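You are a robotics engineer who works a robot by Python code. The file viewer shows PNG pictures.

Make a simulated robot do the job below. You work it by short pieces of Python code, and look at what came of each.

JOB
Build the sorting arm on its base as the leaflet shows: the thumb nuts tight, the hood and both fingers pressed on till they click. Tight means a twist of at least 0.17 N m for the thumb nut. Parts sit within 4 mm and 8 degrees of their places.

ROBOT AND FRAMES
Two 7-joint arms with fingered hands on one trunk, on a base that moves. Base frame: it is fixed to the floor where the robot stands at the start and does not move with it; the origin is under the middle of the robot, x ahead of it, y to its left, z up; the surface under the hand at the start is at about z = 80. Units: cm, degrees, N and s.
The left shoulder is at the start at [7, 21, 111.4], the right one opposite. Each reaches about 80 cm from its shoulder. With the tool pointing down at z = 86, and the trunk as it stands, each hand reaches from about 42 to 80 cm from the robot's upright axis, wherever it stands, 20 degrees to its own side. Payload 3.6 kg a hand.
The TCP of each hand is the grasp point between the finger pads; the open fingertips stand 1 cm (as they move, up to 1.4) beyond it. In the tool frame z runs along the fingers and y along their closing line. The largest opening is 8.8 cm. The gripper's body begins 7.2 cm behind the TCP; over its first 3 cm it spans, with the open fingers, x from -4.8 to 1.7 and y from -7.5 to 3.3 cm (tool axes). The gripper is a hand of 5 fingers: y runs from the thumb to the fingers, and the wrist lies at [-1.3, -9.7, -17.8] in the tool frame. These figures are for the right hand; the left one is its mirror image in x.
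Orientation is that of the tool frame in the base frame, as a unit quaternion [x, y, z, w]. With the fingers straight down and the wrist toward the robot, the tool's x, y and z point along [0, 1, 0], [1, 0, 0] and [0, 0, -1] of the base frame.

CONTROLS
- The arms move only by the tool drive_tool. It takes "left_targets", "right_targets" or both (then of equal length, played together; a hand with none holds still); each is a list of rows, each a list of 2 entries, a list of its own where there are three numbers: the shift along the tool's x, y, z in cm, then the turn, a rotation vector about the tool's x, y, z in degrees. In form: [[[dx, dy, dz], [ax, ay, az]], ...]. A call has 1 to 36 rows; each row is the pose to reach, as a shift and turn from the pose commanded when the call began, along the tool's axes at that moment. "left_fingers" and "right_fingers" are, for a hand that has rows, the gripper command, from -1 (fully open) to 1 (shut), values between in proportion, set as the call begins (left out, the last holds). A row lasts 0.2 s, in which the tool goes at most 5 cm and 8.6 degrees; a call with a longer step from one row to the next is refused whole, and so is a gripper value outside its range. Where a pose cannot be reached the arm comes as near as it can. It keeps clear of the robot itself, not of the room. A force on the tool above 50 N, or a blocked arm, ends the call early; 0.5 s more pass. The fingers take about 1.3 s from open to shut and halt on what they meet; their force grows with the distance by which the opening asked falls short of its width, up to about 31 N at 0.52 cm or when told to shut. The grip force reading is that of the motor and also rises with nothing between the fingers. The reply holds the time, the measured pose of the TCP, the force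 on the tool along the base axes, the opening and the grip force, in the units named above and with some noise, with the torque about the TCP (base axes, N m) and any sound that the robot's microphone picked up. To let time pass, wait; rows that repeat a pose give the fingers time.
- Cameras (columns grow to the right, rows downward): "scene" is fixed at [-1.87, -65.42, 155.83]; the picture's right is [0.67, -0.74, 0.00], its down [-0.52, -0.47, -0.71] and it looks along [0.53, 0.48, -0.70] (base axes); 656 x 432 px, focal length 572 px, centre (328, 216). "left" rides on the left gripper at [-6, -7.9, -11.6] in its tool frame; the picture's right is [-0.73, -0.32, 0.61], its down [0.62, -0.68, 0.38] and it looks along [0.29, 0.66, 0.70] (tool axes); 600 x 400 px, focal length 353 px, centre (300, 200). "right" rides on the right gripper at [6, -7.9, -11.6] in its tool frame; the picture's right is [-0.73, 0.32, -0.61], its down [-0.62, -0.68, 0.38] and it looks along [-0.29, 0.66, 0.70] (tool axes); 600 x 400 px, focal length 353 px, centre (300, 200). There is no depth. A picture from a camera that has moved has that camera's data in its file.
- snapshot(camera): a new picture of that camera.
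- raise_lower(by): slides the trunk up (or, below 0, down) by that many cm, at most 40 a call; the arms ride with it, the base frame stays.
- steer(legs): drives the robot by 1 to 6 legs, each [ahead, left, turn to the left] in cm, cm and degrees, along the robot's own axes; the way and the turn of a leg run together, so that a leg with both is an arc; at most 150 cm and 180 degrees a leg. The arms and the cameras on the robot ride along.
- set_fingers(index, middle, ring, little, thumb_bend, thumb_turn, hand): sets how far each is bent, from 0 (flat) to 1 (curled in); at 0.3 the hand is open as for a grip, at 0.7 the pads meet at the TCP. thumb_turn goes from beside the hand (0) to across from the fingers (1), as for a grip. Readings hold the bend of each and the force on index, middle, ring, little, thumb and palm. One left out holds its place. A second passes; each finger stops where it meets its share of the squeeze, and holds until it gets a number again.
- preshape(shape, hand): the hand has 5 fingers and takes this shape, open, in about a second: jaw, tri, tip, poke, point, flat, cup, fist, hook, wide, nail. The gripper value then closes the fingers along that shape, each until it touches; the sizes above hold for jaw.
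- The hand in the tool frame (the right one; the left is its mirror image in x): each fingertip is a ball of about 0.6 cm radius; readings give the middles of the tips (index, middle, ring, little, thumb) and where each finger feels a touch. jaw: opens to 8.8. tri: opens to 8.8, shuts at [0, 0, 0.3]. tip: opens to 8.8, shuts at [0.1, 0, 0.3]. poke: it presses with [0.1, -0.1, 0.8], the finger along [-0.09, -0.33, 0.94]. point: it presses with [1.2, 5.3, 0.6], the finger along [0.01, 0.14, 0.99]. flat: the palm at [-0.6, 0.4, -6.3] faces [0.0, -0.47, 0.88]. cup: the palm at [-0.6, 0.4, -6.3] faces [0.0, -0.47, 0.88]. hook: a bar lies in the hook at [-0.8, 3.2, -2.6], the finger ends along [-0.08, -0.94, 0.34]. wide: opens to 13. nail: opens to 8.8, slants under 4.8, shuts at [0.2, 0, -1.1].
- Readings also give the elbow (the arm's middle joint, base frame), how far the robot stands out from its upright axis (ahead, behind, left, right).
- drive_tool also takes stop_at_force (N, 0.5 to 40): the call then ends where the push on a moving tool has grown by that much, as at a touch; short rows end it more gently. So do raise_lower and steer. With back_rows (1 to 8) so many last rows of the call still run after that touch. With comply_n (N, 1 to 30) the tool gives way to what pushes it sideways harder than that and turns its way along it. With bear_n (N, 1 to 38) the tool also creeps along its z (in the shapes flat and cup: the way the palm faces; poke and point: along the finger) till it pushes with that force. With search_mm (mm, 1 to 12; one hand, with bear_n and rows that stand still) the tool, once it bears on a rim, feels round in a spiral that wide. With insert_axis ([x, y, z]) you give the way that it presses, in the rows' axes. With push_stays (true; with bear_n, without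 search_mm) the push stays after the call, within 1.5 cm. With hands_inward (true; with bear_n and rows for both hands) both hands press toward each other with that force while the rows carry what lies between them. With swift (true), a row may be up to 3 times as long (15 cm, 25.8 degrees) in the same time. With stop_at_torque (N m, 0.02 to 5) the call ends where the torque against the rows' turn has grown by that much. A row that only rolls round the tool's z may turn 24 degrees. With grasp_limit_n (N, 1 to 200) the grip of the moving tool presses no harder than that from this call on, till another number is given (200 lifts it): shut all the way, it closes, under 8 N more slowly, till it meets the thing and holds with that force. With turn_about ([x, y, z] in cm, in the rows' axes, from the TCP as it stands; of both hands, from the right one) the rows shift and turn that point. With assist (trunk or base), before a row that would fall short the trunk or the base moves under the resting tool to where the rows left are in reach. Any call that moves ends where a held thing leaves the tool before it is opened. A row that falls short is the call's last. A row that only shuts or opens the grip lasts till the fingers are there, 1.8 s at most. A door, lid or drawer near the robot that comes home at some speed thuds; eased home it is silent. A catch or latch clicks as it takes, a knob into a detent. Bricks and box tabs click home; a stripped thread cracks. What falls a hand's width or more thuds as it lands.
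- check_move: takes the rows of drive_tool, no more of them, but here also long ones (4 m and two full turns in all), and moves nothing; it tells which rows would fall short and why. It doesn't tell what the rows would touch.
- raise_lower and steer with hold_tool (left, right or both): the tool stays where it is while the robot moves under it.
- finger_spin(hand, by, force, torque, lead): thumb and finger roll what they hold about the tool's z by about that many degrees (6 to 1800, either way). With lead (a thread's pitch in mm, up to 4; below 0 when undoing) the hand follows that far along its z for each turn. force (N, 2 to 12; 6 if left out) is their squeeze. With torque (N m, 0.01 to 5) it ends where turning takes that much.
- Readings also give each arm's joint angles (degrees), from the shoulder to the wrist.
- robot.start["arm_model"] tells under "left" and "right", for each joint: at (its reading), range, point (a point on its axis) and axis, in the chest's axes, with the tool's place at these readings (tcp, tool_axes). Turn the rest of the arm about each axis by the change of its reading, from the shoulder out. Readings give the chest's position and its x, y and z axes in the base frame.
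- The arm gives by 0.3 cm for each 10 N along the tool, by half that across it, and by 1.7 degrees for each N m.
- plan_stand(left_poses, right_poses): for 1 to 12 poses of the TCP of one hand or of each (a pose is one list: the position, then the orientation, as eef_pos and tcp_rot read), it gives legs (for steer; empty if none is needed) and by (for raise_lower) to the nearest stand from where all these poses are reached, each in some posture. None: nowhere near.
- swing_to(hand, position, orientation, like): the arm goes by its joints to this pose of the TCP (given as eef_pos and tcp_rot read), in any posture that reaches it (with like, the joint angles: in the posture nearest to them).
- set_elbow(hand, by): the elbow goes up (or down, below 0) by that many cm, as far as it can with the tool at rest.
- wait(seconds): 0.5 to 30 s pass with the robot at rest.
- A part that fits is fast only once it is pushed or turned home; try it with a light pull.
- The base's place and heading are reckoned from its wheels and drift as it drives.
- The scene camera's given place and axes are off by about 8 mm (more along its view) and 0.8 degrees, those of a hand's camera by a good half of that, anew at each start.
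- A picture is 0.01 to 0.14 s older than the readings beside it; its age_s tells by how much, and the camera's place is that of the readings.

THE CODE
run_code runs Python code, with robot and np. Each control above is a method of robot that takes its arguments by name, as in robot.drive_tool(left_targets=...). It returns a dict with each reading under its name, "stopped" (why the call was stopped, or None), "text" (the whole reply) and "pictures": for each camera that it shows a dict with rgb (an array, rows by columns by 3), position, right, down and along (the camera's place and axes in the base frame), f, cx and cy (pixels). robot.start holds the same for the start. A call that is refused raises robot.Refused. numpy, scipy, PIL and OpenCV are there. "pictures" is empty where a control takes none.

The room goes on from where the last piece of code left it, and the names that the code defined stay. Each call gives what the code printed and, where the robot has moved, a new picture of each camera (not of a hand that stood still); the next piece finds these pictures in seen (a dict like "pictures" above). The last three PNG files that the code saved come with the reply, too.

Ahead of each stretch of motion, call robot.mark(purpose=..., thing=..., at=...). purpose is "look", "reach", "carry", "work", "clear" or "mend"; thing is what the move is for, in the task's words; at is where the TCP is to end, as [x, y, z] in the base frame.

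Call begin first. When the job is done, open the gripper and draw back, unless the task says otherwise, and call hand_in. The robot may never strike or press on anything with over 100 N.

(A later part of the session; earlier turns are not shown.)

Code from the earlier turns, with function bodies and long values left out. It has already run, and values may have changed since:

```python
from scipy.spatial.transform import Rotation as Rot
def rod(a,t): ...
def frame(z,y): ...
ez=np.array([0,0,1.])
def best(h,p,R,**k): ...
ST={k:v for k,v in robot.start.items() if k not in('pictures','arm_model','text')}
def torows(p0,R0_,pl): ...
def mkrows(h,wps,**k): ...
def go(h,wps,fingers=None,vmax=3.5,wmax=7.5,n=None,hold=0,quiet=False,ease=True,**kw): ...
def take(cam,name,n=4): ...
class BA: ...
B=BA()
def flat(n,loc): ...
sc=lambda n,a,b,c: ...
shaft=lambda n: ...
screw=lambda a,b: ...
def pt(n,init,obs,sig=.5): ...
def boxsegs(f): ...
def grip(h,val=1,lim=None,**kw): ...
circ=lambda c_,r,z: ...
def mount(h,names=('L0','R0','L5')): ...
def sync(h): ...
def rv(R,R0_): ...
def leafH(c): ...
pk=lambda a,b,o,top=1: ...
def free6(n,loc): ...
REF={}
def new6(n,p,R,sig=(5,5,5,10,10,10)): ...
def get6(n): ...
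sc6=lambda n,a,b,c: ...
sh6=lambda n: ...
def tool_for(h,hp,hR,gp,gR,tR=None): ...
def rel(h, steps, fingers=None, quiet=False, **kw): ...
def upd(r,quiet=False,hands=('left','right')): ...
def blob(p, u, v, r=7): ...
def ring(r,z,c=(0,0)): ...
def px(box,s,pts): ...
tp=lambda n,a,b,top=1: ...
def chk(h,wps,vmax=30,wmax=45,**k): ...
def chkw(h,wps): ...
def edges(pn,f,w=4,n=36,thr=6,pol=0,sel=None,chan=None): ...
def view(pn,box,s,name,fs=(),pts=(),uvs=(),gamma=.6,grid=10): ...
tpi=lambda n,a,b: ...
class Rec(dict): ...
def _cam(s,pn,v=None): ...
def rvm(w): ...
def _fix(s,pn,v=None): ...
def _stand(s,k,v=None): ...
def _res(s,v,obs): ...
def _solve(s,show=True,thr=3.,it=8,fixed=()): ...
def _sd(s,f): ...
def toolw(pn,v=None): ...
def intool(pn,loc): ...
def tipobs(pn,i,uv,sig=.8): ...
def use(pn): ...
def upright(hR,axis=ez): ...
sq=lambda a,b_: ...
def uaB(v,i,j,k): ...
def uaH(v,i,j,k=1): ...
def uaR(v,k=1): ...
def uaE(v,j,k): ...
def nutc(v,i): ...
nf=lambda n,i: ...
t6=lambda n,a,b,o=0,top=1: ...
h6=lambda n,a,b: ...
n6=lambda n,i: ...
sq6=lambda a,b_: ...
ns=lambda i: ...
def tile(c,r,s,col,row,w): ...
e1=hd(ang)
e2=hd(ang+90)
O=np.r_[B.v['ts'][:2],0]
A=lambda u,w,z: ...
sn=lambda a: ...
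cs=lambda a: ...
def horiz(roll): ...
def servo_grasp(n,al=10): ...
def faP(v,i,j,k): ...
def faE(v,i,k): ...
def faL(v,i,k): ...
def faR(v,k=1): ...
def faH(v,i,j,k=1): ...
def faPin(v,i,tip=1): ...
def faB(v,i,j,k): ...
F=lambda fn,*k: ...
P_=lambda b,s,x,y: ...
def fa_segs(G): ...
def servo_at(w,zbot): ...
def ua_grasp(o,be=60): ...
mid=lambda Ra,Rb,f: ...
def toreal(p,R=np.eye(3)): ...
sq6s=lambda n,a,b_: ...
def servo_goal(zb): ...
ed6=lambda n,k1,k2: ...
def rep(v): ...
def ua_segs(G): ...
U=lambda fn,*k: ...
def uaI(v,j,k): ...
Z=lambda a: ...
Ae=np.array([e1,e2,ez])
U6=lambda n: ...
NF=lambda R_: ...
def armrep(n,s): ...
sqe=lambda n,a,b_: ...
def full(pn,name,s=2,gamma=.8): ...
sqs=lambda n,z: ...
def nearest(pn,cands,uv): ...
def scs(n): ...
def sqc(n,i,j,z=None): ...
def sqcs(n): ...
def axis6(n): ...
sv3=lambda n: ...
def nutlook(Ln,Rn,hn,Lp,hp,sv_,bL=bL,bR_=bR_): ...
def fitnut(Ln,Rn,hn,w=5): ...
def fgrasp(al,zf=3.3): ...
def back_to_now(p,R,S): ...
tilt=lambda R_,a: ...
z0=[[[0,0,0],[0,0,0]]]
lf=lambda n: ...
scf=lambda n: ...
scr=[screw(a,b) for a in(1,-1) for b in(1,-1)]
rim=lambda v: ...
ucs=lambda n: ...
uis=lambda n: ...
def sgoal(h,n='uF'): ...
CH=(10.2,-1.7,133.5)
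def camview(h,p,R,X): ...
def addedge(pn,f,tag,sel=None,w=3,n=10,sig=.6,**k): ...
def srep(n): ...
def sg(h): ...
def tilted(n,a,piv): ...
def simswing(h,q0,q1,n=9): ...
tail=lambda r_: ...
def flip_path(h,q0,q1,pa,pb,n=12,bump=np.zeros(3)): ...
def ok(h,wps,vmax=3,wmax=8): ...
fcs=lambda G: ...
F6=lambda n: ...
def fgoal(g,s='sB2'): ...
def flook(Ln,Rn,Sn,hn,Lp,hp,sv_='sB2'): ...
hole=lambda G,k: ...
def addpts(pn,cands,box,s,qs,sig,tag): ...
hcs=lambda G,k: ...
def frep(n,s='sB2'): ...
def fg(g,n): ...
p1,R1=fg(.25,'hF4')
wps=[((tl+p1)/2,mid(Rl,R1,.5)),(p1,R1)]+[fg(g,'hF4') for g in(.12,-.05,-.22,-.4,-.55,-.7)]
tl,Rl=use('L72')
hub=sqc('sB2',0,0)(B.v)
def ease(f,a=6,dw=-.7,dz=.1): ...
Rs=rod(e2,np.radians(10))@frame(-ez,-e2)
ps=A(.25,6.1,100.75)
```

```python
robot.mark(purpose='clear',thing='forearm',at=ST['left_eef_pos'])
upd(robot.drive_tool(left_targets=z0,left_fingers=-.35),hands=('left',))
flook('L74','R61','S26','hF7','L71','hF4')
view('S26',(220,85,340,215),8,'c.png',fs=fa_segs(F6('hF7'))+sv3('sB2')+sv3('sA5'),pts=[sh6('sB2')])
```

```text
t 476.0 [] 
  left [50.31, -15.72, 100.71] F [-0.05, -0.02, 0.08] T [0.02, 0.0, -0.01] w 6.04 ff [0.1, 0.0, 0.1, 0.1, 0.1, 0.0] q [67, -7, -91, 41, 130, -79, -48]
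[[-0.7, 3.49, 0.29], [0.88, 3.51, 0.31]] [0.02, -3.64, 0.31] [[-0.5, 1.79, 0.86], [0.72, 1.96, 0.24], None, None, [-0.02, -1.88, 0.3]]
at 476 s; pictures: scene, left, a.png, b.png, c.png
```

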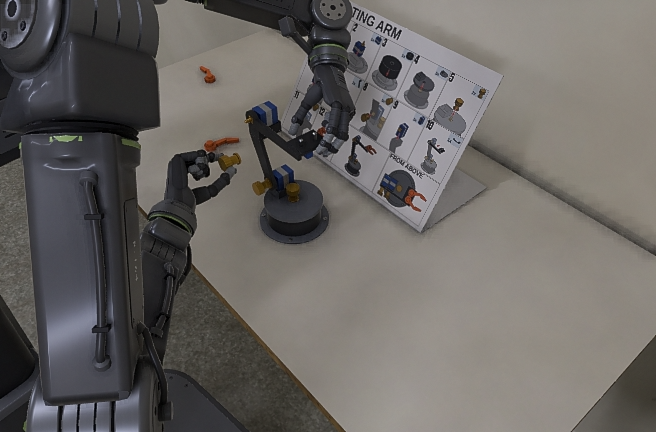

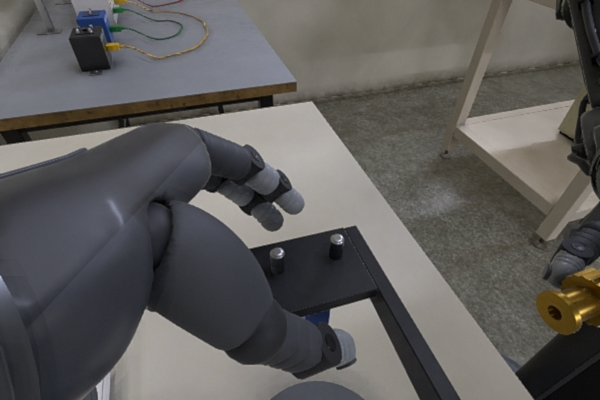

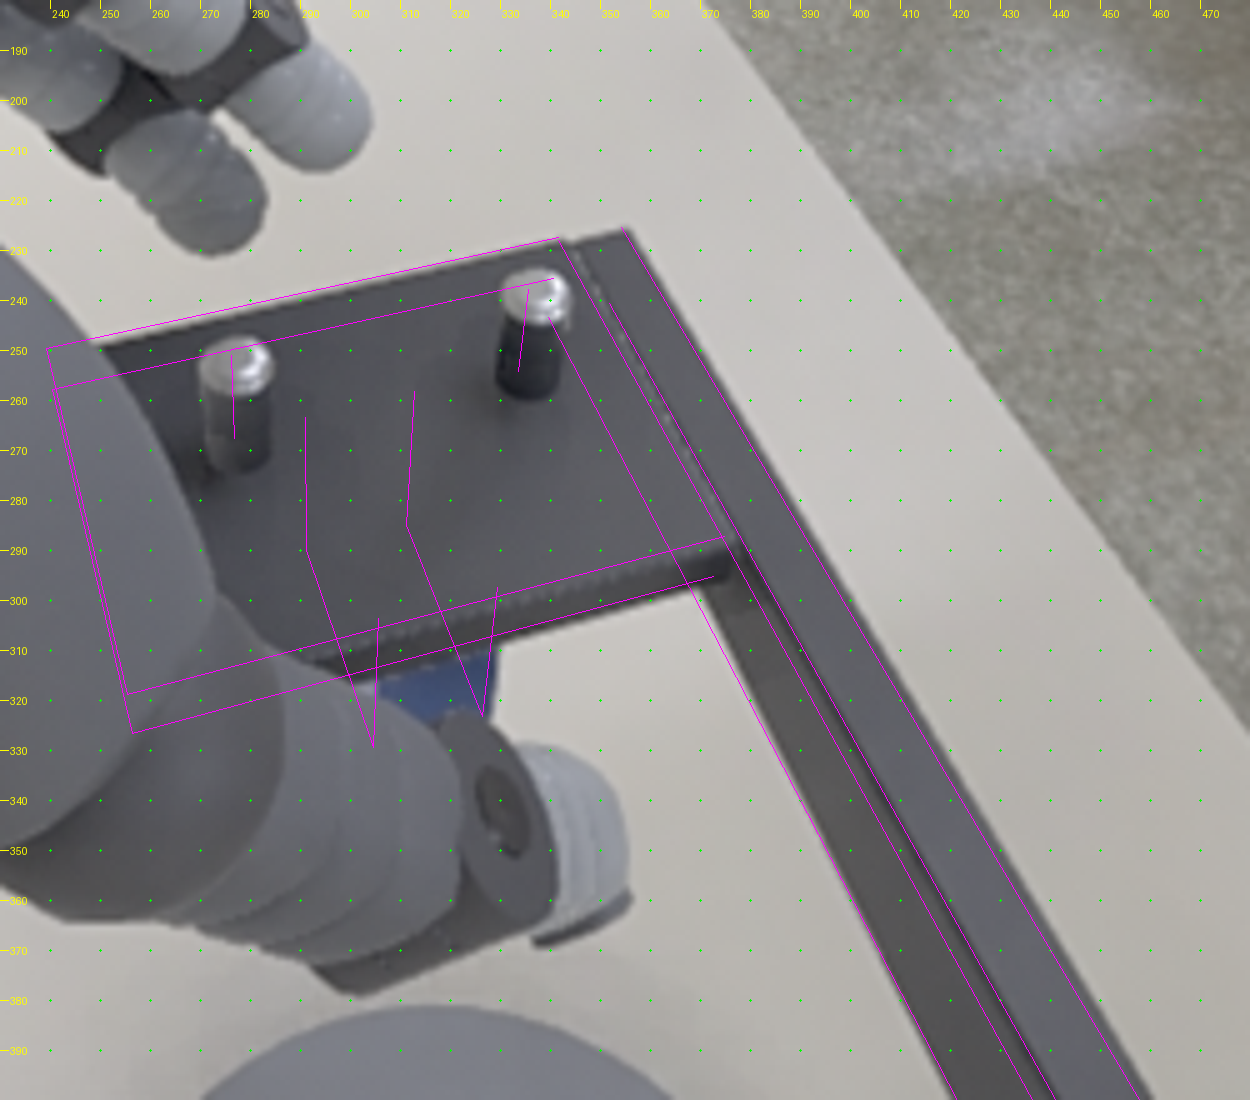

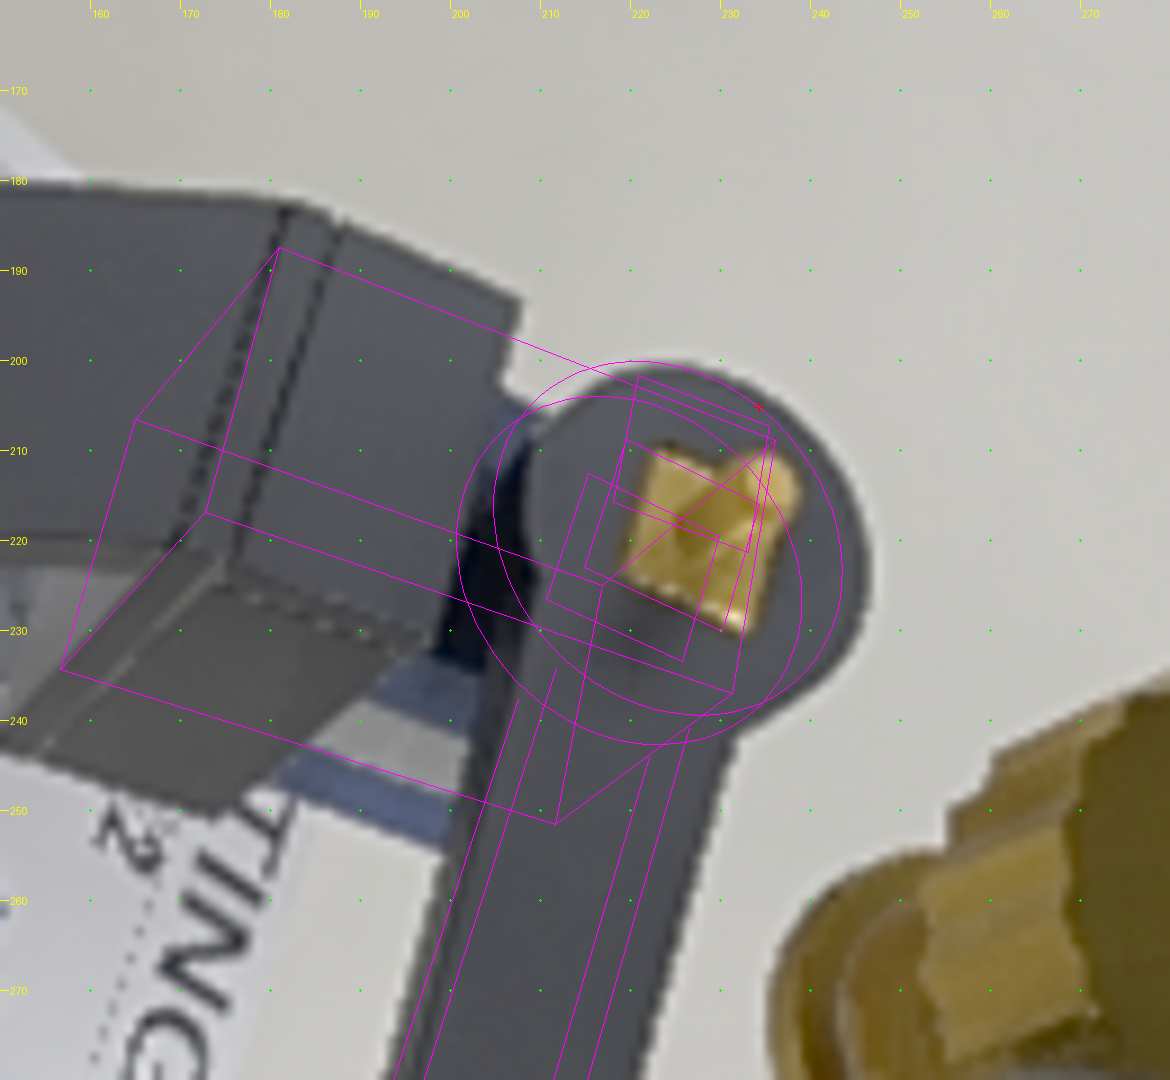

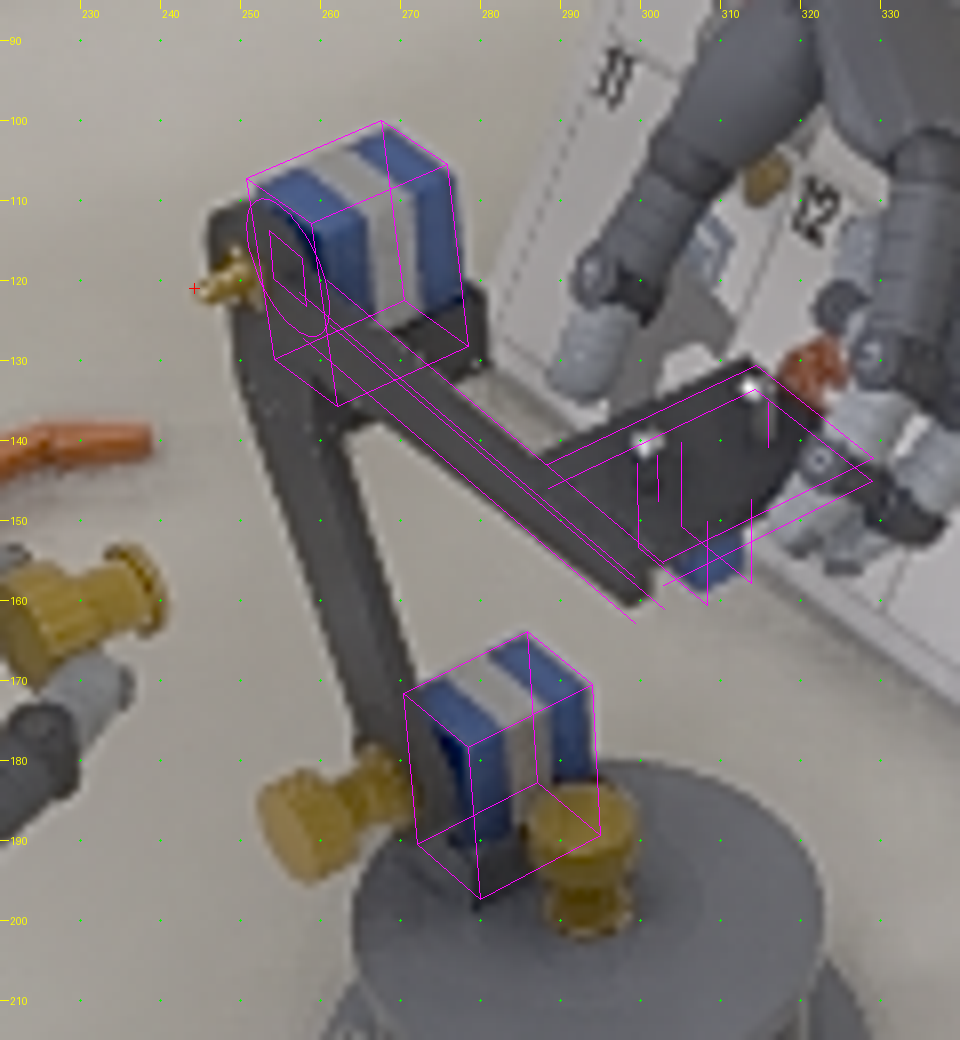

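```python
tl,Rl=use('L74');tr,Rr=use('R61')
p_,R_=get6('sB2');D=rod(e1,np.radians(4.5));c_=sqc('sB2',0,0)(B.v)
new6('sB3',c_-.55*e2+.15*ez+D@(p_-c_),D@R_,sig=(.3,.3,.3,3,3,3))
Rs=rod(e2,np.radians(8))@frame(-ez,-e2)
def sgrip(n): return free6(n,lambda v:[v['servo'][0]/2-.75,0,1.45])(B.v)-Rs@[0,-.1,.3]
ps=sgrip('sB3');print(Ae@(ps-O))
wl=[(tl-3.5*Rl[:,2]+.8*ez,Rl),(A(1.2,1.5,106),mid(Rl,Rs,.7)),(ps+3.2*ez,Rs)]
W2=(sh6('sB3')(B.v)-(2.6+2.0)*e1,horiz(15));wr=[(A(-11.5,3.5,99.9),horiz(15)),W2]
n=11
rows_l=mkrows('left',wl,n=n,vmax=2.5,wmax=7);rows_r=mkrows('right',wr,n=n)
s=robot.check_move(right_targets=rows_r,left_targets=rows_l)['text'].split('\n')[0];print(s)
if 'every' in s:
    robot.mark(purpose='reach',thing='servo',at=(ps+3.2*ez).tolist())
    upd(robot.drive_tool(right_targets=rows_r,left_targets=rows_l,left_fingers=-.2))
    take('left','L75');take('right','R62');take('scene','S27')
    t57,R57=toolw('R57');p_,R_=get6('hm');t62,R62=toolw('R62');new6('hm2',t62+R62@R57.T@(p_-t57),R62@R57.T@R_,sig=(.4,.4,.4,3,3,3))
    bL=(270,170,520,370);bR_=(150,220,330,380)
    view('L75',bL,5.5,'a.png',fs=sv3('sB3')+[n6('hm2',i) for i in range(4)],pts=[sh6('sB3')])
    view('R62',bR_,7,'b.png',fs=sv3('sB3')+[sqs('sB3',1.14)]+[n6('hm2',i) for i in range(4)],pts=[sh6('sB3')])
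```

```text
[  0.12   6.16 100.83]
every row is in reach
t 479.5 [] 
  left [51.74, -4.98, 104.15] F [0.1, -0.4, 0.3] T [0.0, 0.0, -0.01] w 5.31 ff [0.0, 0.0, 0.0, 0.0, 0.1, 0.1] q [86, 26, -106, 97, 114, -45, -38]
  right [42.92, -3.42, 99.91] F [0.1, 0.0, 0.6] T [0.01, 0.0, -0.01] w 1.93 ff [7.3, 0.1, 0.0, 0.1, 7.5, 0.1] q [-29, 19, -41, 114, 35, 25, -120]
at 480 s; pictures: scene, right, left, a.png, b.png
```

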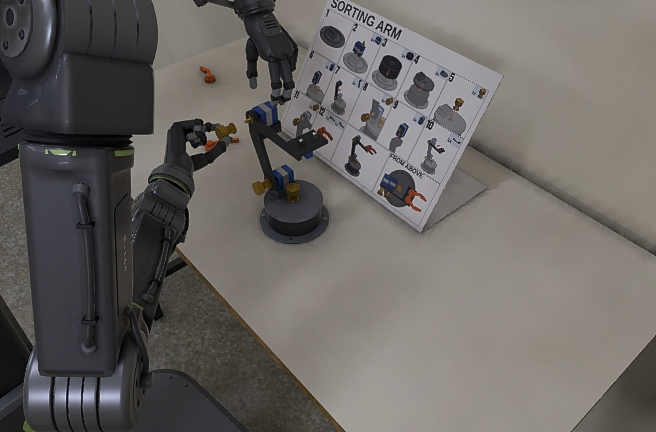

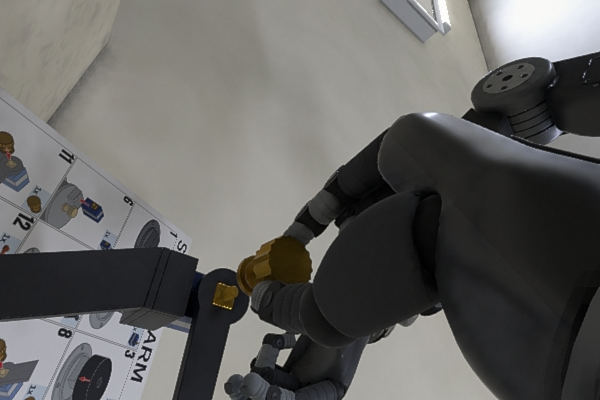

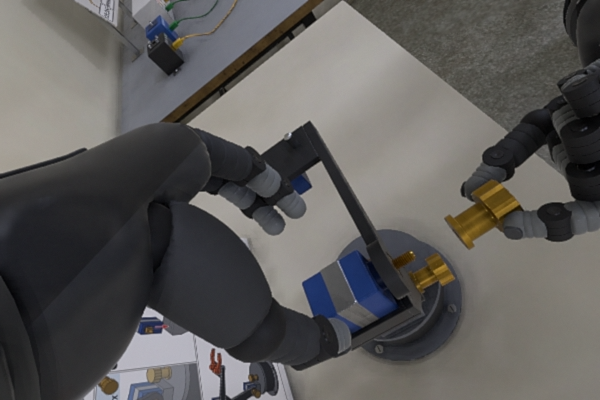

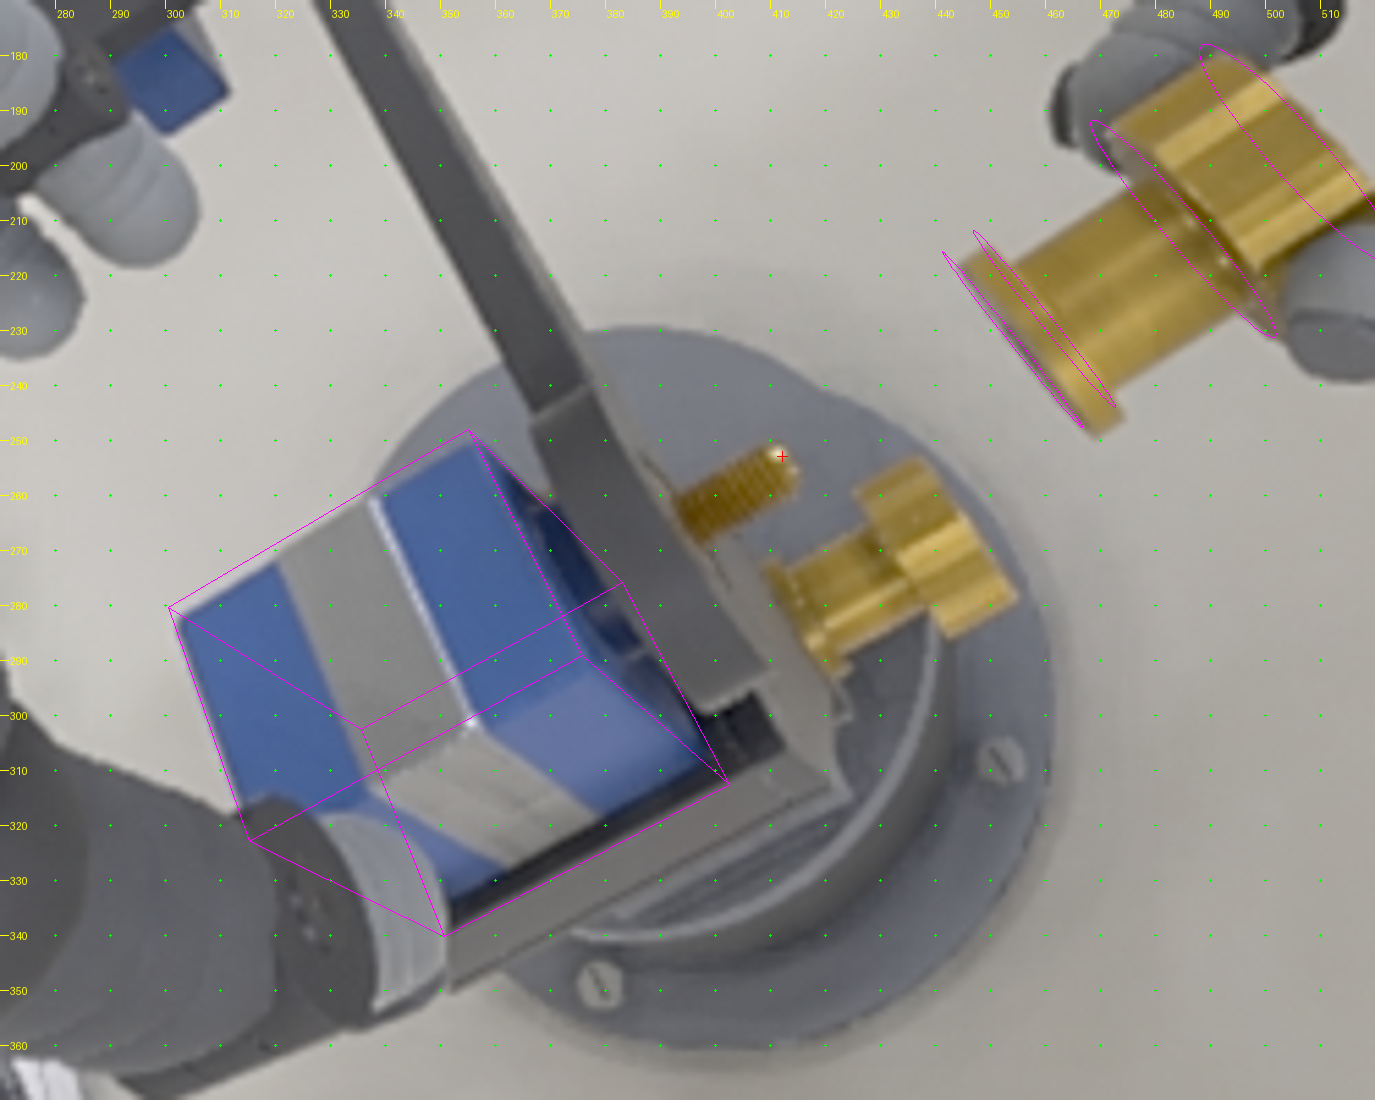

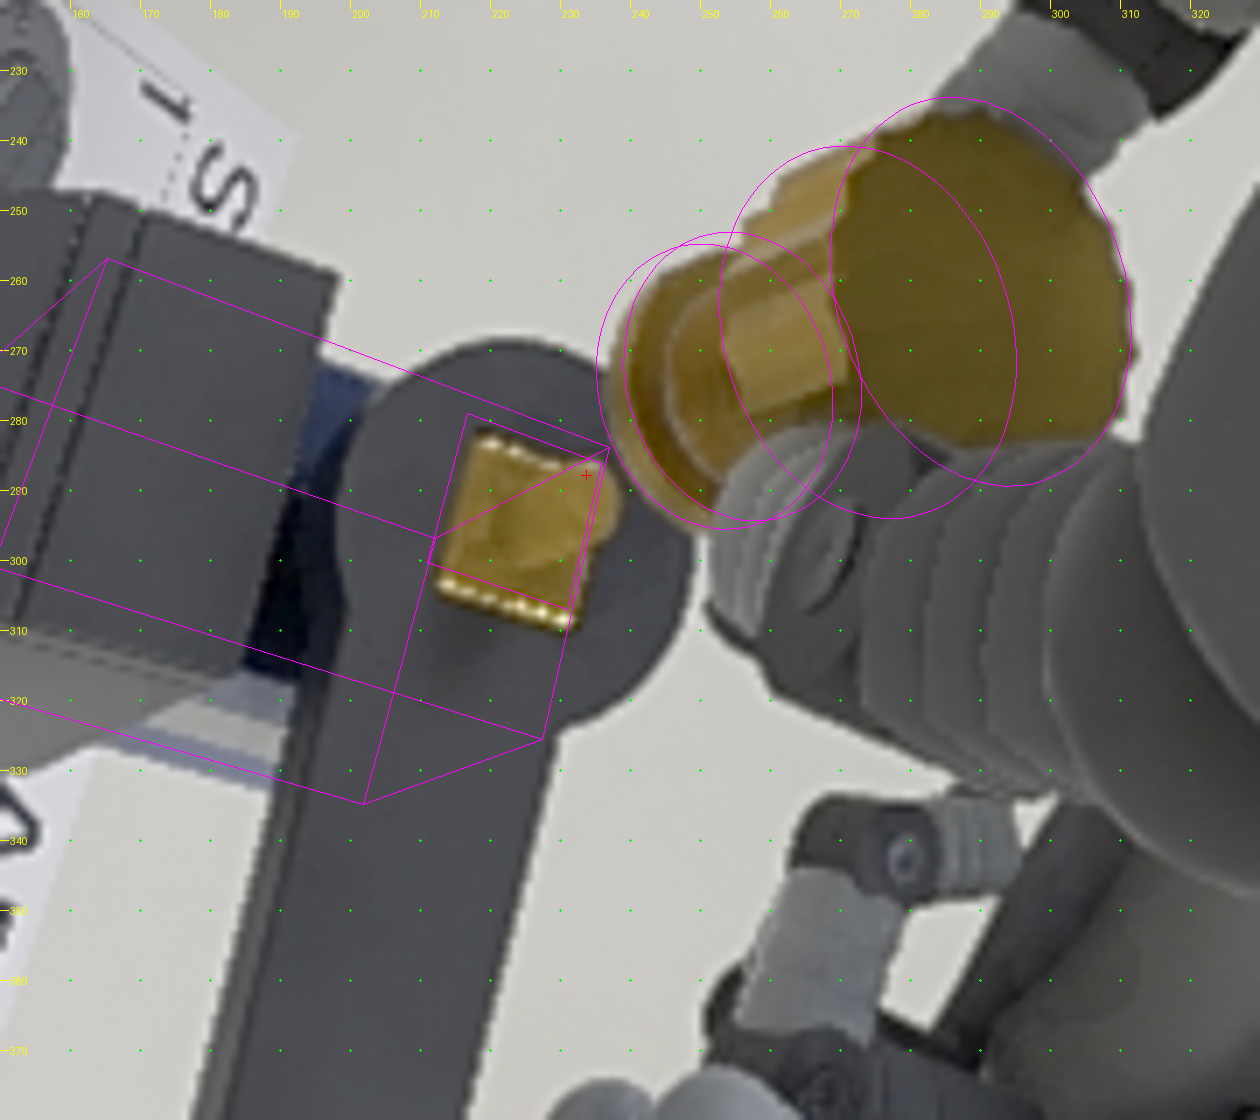

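```python
addpts('L75',scs('sB3'),bL,5.5,[(173,615),(470,438),(590,668)],.7,'sB3');B.add('L75',sh6('sB3'),P_(bL,5.5,790,462),.5,'sB3')
addpts('R62',sqcs('sB3'),bR_,7,[(472,428),(436,589),(577,631)],.5,'sB3');B.add('R62',sh6('sB3'),P_(bR_,7,593,503),.7,'sB3')
for q in [(598,985),(1001,762)]:
    uv=P_(bL,5.5,*q);B.add('L75',nearest('L75',scr,uv),uv,.5,'scr')
B.add('L75',n6('hm2',2),px(bL,5.5,[(957,266),(1020,350),(1096,438)]),.6,'hm2');B.add('L75',n6('hm2',3),px(bL,5.5,[(985,250),(1127,414)]),.6,'hm2')
B.add('L75',n6('hm2',1),px(bL,5.5,[(1112,126),(1180,185),(1240,262)]),.9,'hm2');B.add('L75',n6('hm2',0),px(bL,5.5,[(1230,52),(1300,100),(1365,170)]),.9,'hm2')
B.add('R62',n6('hm2',0),px(bR_,7,[(950,112),(1020,128),(1085,185),(1128,275),(1135,370),(833,280),(850,180)]),.9,'hm2')
B.add('R62',n6('hm2',2),px(bR_,7,[(608,390),(622,320),(660,272),(635,470),(700,535)]),.6,'hm2')
B.solve(show=['sB3','hm2'])
print('abs rot',Ae@rv(get6('sB3')[1],np.stack([ez,e2,-e1],1)),'nut',Ae@(get6('hm2')[0]-sh6('sB3')(B.v)),Ae@-get6('hm2')[1][:,2],Ae@toolw('R62')[1][:,2])
tl,Rl=use('L75');Rs=get6('sB3')[1]@np.stack([ez,e2,-e1],1).T@rod(e2,np.radians(8))@frame(-ez,-e2);ps=sgrip('sB3')
robot.mark(purpose='reach',thing='servo',at=ps.tolist())
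go('left',[(ps+1.7*ez,Rs),(ps,Rs)],vmax=1,fingers=.05,stop_at_force=3)
take('left','L76')
view('L76',(240,170,520,370),4.5,'a.png',fs=sv3('sB3'),pts=[sh6('sB3')]);t,R=toolw('L76');print(R.T@(t-ps))
```

```text
nearest 2 1.6
  nearest 3 1.6
  nearest 1 2.7
  nearest 2 2.2
  nearest 3 4.0
  nearest 1 3.4
  nearest 0 1.2
  nearest 2 0.6
sB3 [53.33 -4.74 99.07 -1.64  0.9   0.14] +- [0.05 0.06 0.09 0.87 0.96 0.56]
hm2 [45.58 -3.4  99.96 -0.2  -1.41  0.79] +- [0.04 0.04 0.07 2.96 0.69 0.76]
rms 0.71 [('S3', 'ua', [2.2, -1.5]), ('R0', 'ua', [3.4, -2.2]), ('R13', 'tip0', [0.8, 2.4]), ('S9', 'f', [-2.4, -1.3]), ('L36', 'ts', [2.4, 1.2]), ('R25', 'ua', [1.0, -2.3]), ('L40', 'hU', [3.5, 0.3]), ('L40', 'hU', [3.1, 0.9]), ('L68', 'hF', [-0.2, -0.2, -0.1, 0.1, -0.1, -0.2, -0.1, 0.2, 2.4, -0.1, 0.0, 0.0, 0.1, -0.0, -0.0, 0.3]), ('L71', 'hF4', [4.8, -0.7])]
abs rot [-1.17  0.39 -1.77] nut [-2.24  0.14 -0.21] [ 1.    0.02 -0.05] [ 1.  0. -0.]
t 481.5 [] 
  left [51.83, -4.88, 100.75] F [0.5, 0.0, 0.3] T [-0.01, -0.04, -0.02] w 4.11 ff [0.1, 0.0, 0.0, 0.0, 0.1, 0.1] q [81, 25, -106, 93, 114, -44, -44]
[ 0.08  0.02 -0.03]
at 482 s; pictures: scene, left, a.png
```

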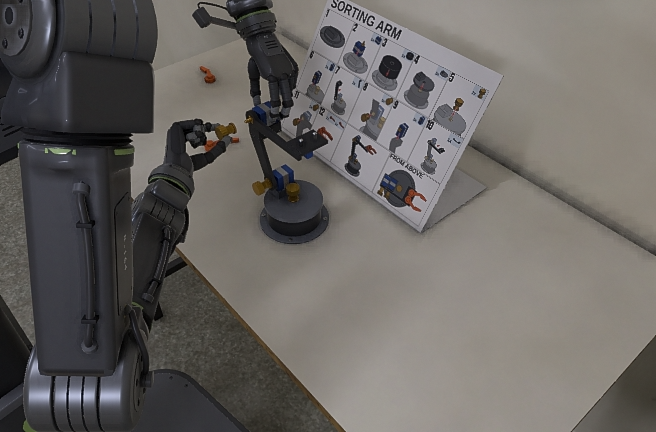

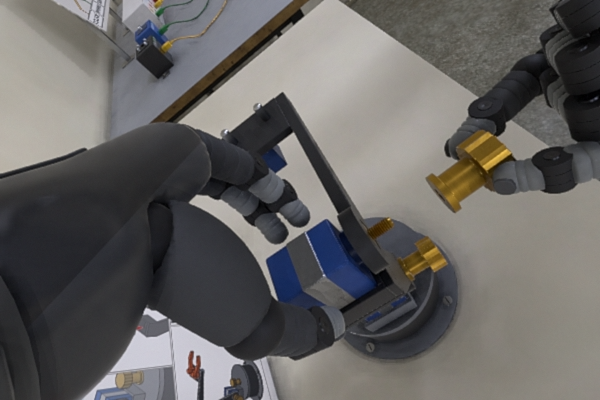

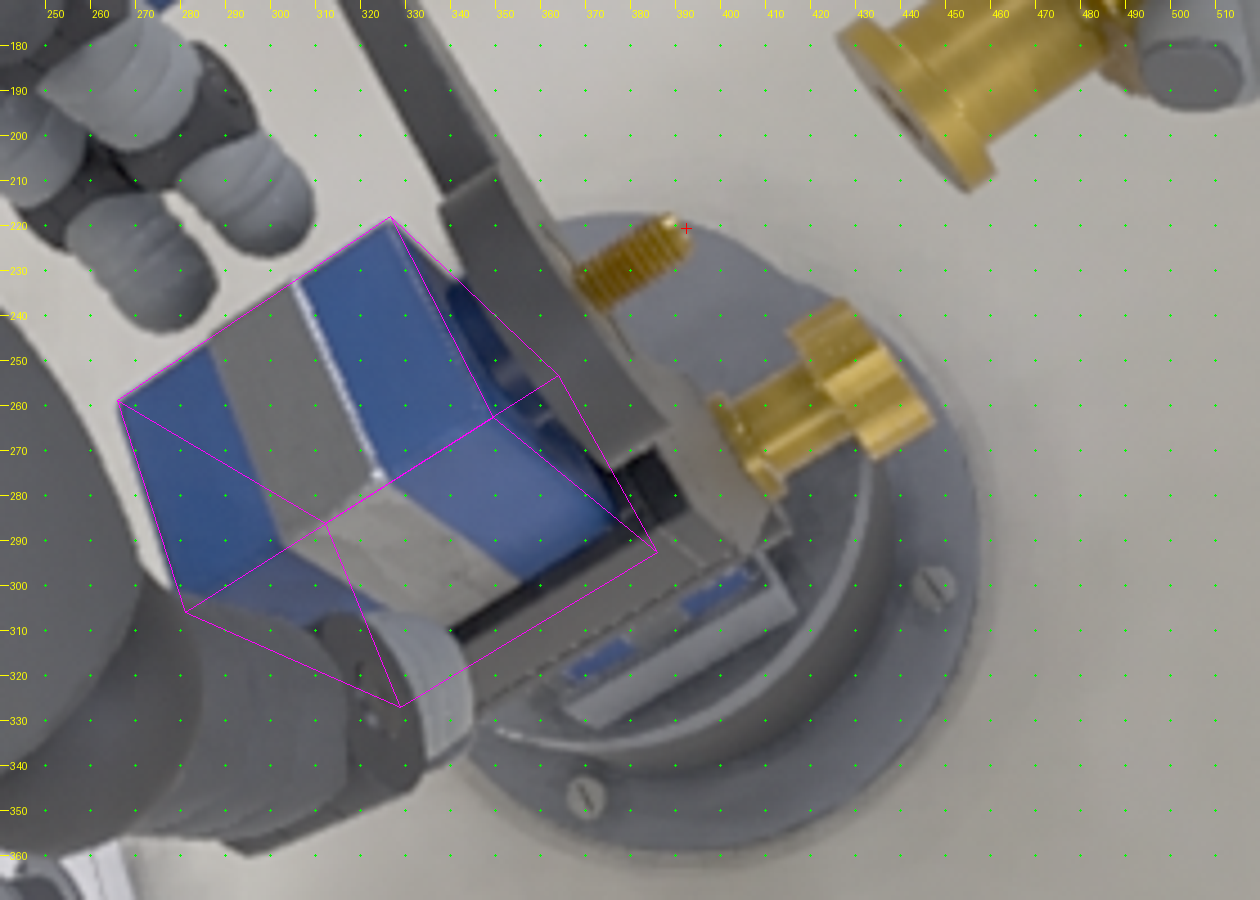

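```python
grip('left',1,lim=15)
tr,Rr=use('R62');p_,R_=get6('hm2');ax=-get6('sB3')[1][:,2];na=-R_[:,2]
D=Rot.from_rotvec(.75*Rot.align_vectors([ax],[na])[0].as_rotvec()).as_matrix()
pg=sh6('sB3')(B.v)-.55*ax+D@(tr-p_)
robot.mark(purpose='carry',thing='thumb nut',at=pg.tolist())
go('right',[(pg,D@Rr)],vmax=.6,hold=1)
def nlook(Ln,Rn,hn,Rp,hp,sn_,sp_):
    take('left',Ln);take('right',Rn);print(ST['right_fingertips'][0],ST['right_fingertips'][4])
    ta,Ra=toolw(Rp);p5,R5=get6(hp);tb,Rb=toolw(Rn);new6(hn,tb+Rb@Ra.T@(p5-ta),Rb@Ra.T@R5,sig=(.4,.4,.4,3,3,3))
    if sn_!=sp_: new6(sn_,*get6(sp_),sig=(.2,.2,.2,1.5,1.5,1.5))
    view(Ln,bL,7,'a.png',fs=sv3(sn_)+[n6(hn,i) for i in range(4)],pts=[sh6(sn_),free6(hn,[0,0,0])])
    view(Rn,bR_,9,'b.png',fs=[sqs(sn_,1.14)]+[n6(hn,i) for i in range(4)],pts=[sh6(sn_),free6(hn,[0,0,0])])
bL=(300,140,490,280);bR_=(200,225,320,325)
nlook('L77','R63','hm3','R62','hm2','sB4','sB3')
```

```text
t 484.0 [] 
  left [51.79, -4.99, 100.7] F [0.16, -0.06, 0.06] T [-0.03, 0.02, 0.0] w 1.88 ff [8.2, 6.5, 0.0, 0.0, 14.7, 0.0] q [81, 25, -106, 93, 114, -44, -44]
  tips [[-0.65, 1.47, 0.34], [0.69, 1.54, 0.27], [2.12, -0.62, -5.31], [3.02, -0.64, -5.7], [0.06, -1.76, 0.2]] gf 15.2 {'left_touch': [[-0.75, 1.24, 0.24], [0.67, 1.23, 0.29], None, None, [-0.06, -1.33, 0.16]]}
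t 485.2 [] 
  right [44.82, -3.58, 100.18] F [-0.2, -0.7, 0.1] T [0.01, -0.01, -0.01] w 1.93 ff [7.7, 0.0, 0.0, 0.0, 7.6, 0.0] q [-27, 17, -40, 111, 34, 26, -119]
[0.06, 1.4, 0.3] [0.03, -1.53, 0.25]
at 485 s; pictures: scene, right, left, a.png, b.png
```

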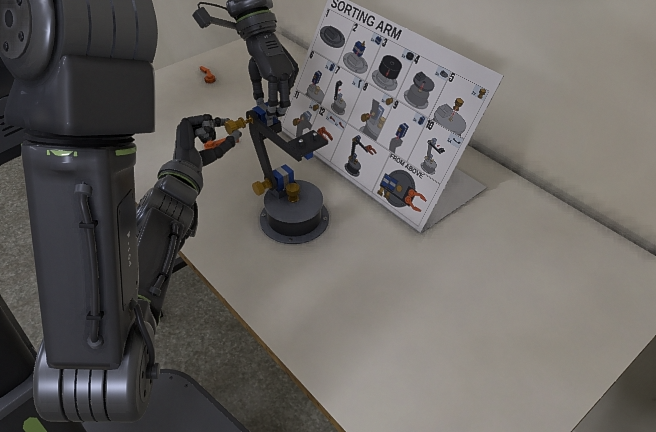

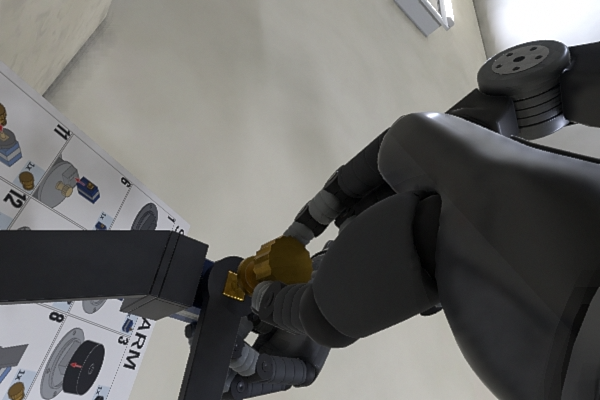

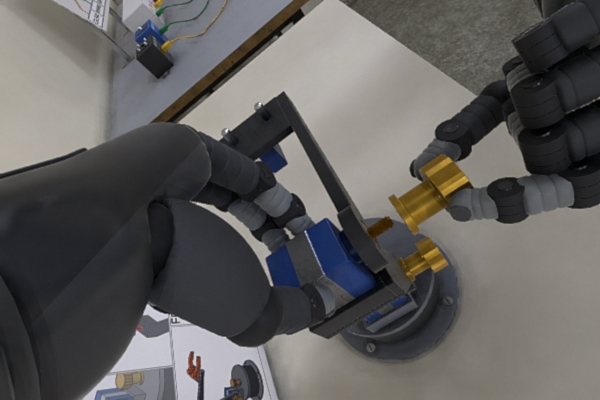

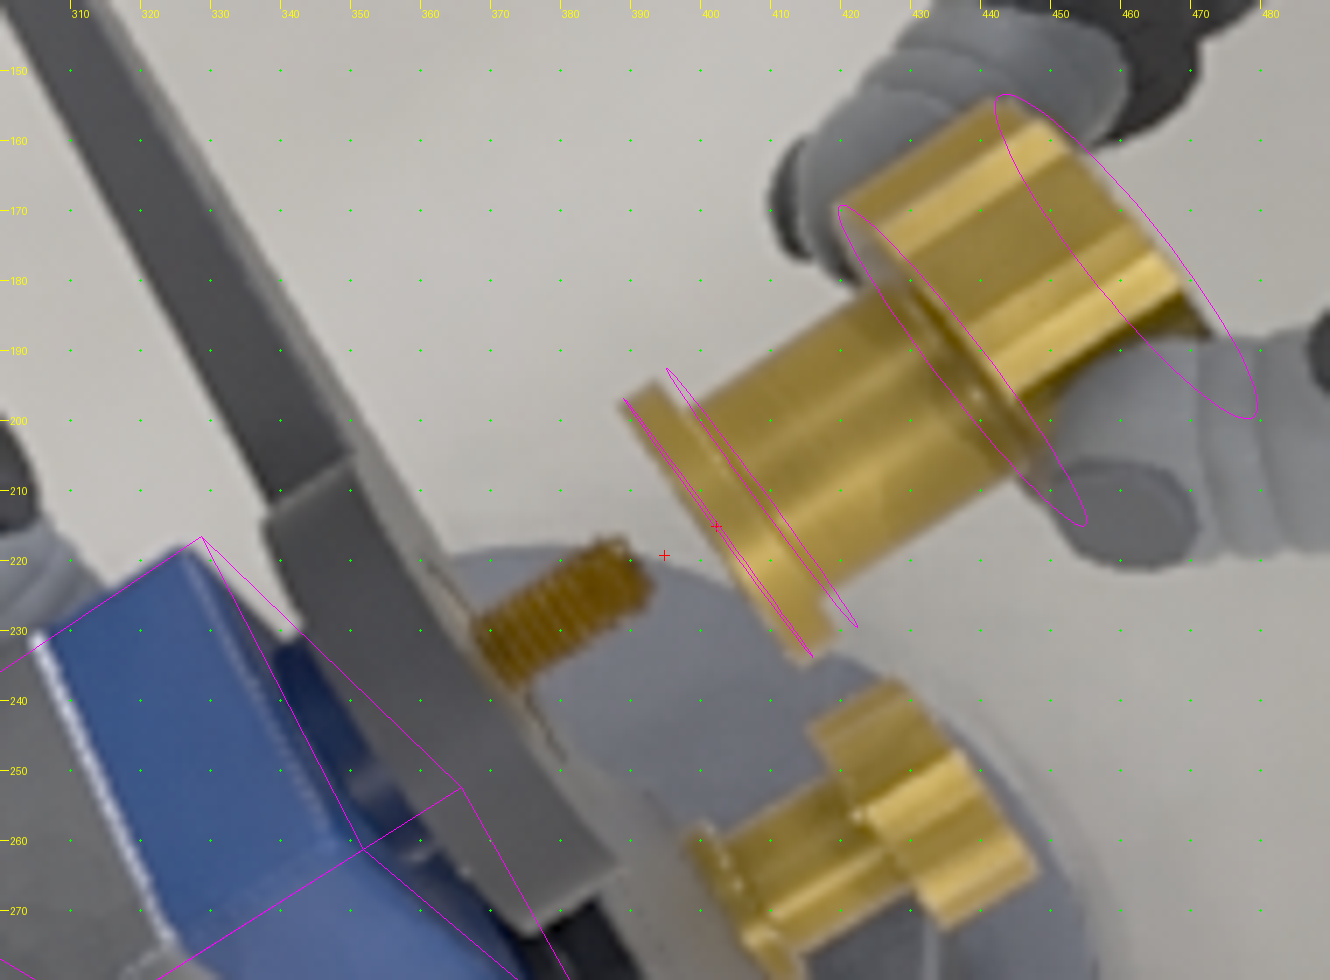

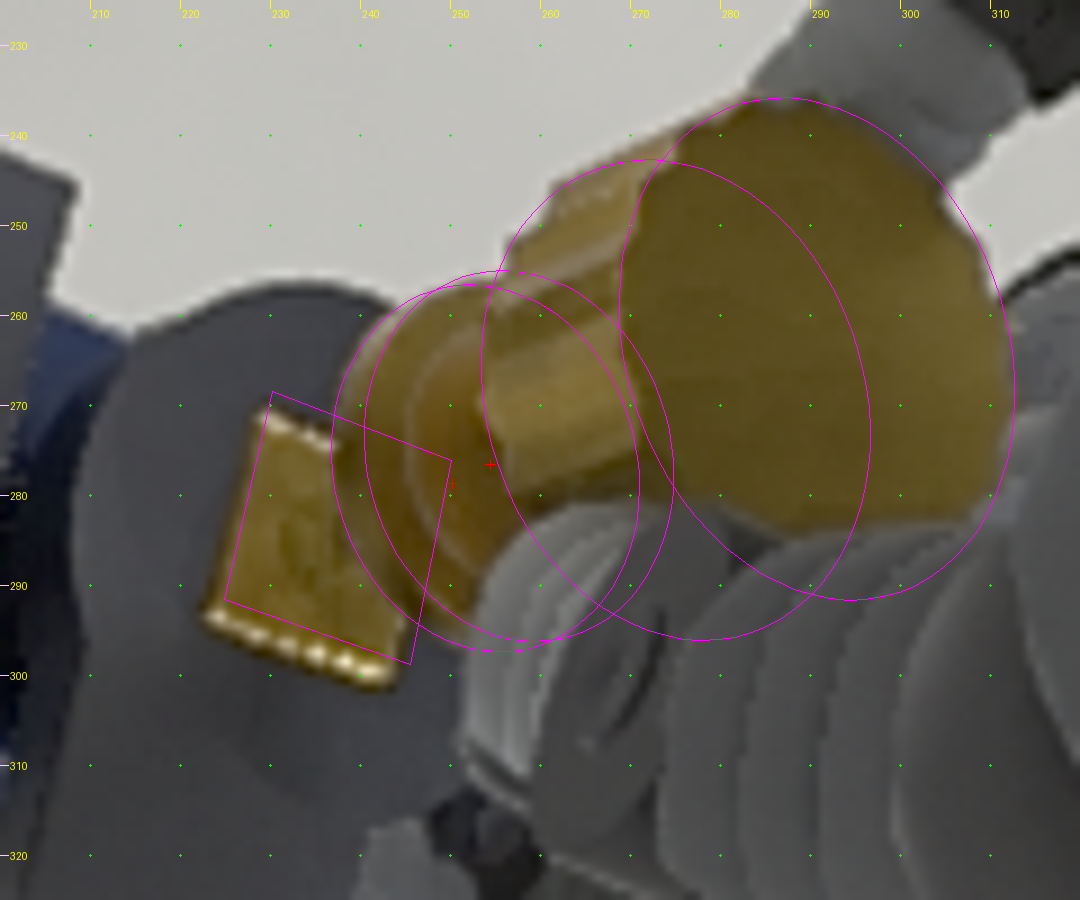

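```python
B.add('L77',n6('hm3',2),px(bL,7,[(617,406),(705,535),(803,665)]),.4,'hm3')
B.add('L77',free6('hm3',[0,0,0]),P_(bL,7,710,535),.4,'hm3')
B.add('L77',free6('hm3',[0,0,.3]),P_(bL,7,747,508),.5,'hm3')
B.add('L77',free6('hm3',lambda v:[[0,0,0],[0,0,2]]),px(bL,7,[(762,497),(935,385)]),.4,'hm3')
B.add('L77',n6('hm3',1),px(bL,7,[(838,205),(930,290),(1012,400)]),.9,'hm3');B.add('L77',n6('hm3',0),px(bL,7,[(1005,95),(1100,175),(1180,285)]),.9,'hm3')
B.add('L77',sh6('sB4'),P_(bL,7,641,565),.5,'sB4');B.add('L77',axis6('sB4'),px(bL,7,[(497,652),(610,583)]),.35,'sB4')
addpts('L77',scs('sB4'),bL,7,[(187,541)],.7,'sB4')
addpts('R63',sqcs('sB4'),bR_,9,[(258,405),(203,622),(393,692)],.4,'sB4')
B.add('R63',n6('hm3',0),px(bR_,9,[(785,97),(870,120),(950,195),(1003,300),(1012,410),(622,310),(645,190)]),.9,'hm3')
B.add('R63',n6('hm3',2),px(bR_,9,[(333,450),(350,360),(400,305),(372,560),(440,635)]),.5,'hm3')
B.solve(show=['sB4','hm3'],thr=4)
def nrep(hn,s):
    def f(v):
        o=v[s];R_=Rot.from_rotvec(np.radians(o[3:])).as_matrix()@REF[s];d=R_.T@(free6(hn,[0,0,0])(v)-sh6(s)(v));return d[[2,1,0]]*[-1,1,1]
    print('nut - stud tip',B.est(f),Ae@-get6(hn)[1][:,2],Ae@-get6(s)[1][:,2])
nrep('hm3','sB4')
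view('L77',bL,7,'a.png',fs=[axis6('sB4')]+[n6('hm3',i) for i in range(4)],pts=[sh6('sB4'),free6('hm3',[0,0,0])])
view('R63',bR_,9,'b.png',fs=[sqs('sB4',1.14),axis6('sB4')]+[n6('hm3',i) for i in range(4)],pts=[sh6('sB4'),free6('hm3',[0,0,0])])
```

```text
nearest 3 2.1
  nearest 2 2.2
  nearest 3 3.4
  nearest 1 3.6
sB4 [53.41 -4.84 99.07  0.86 -0.58 -0.26] +- [0.07 0.09 0.1  0.78 1.03 0.85]
hm3 [ 47.46  -3.7  100.21   0.36  -0.48   0.14] +- [0.07 0.06 0.06 2.93 0.66 0.58]
rms 0.71 [('R0', 'ua', [3.4, -2.2]), ('S9', 'f', [-2.4, -1.3]), ('L40', 'hU', [3.5, 0.3]), ('L40', 'hU', [3.1, 0.9]), ('L71', 'hF4', [4.8, -0.7])]
nut - stud tip (array([-0.43,  0.14,  0.08]), array([0.02, 0.03, 0.03])) [ 1.   -0.01 -0.01] [ 1.   -0.04  0.  ]
at 485 s; pictures: a.png, b.png
```

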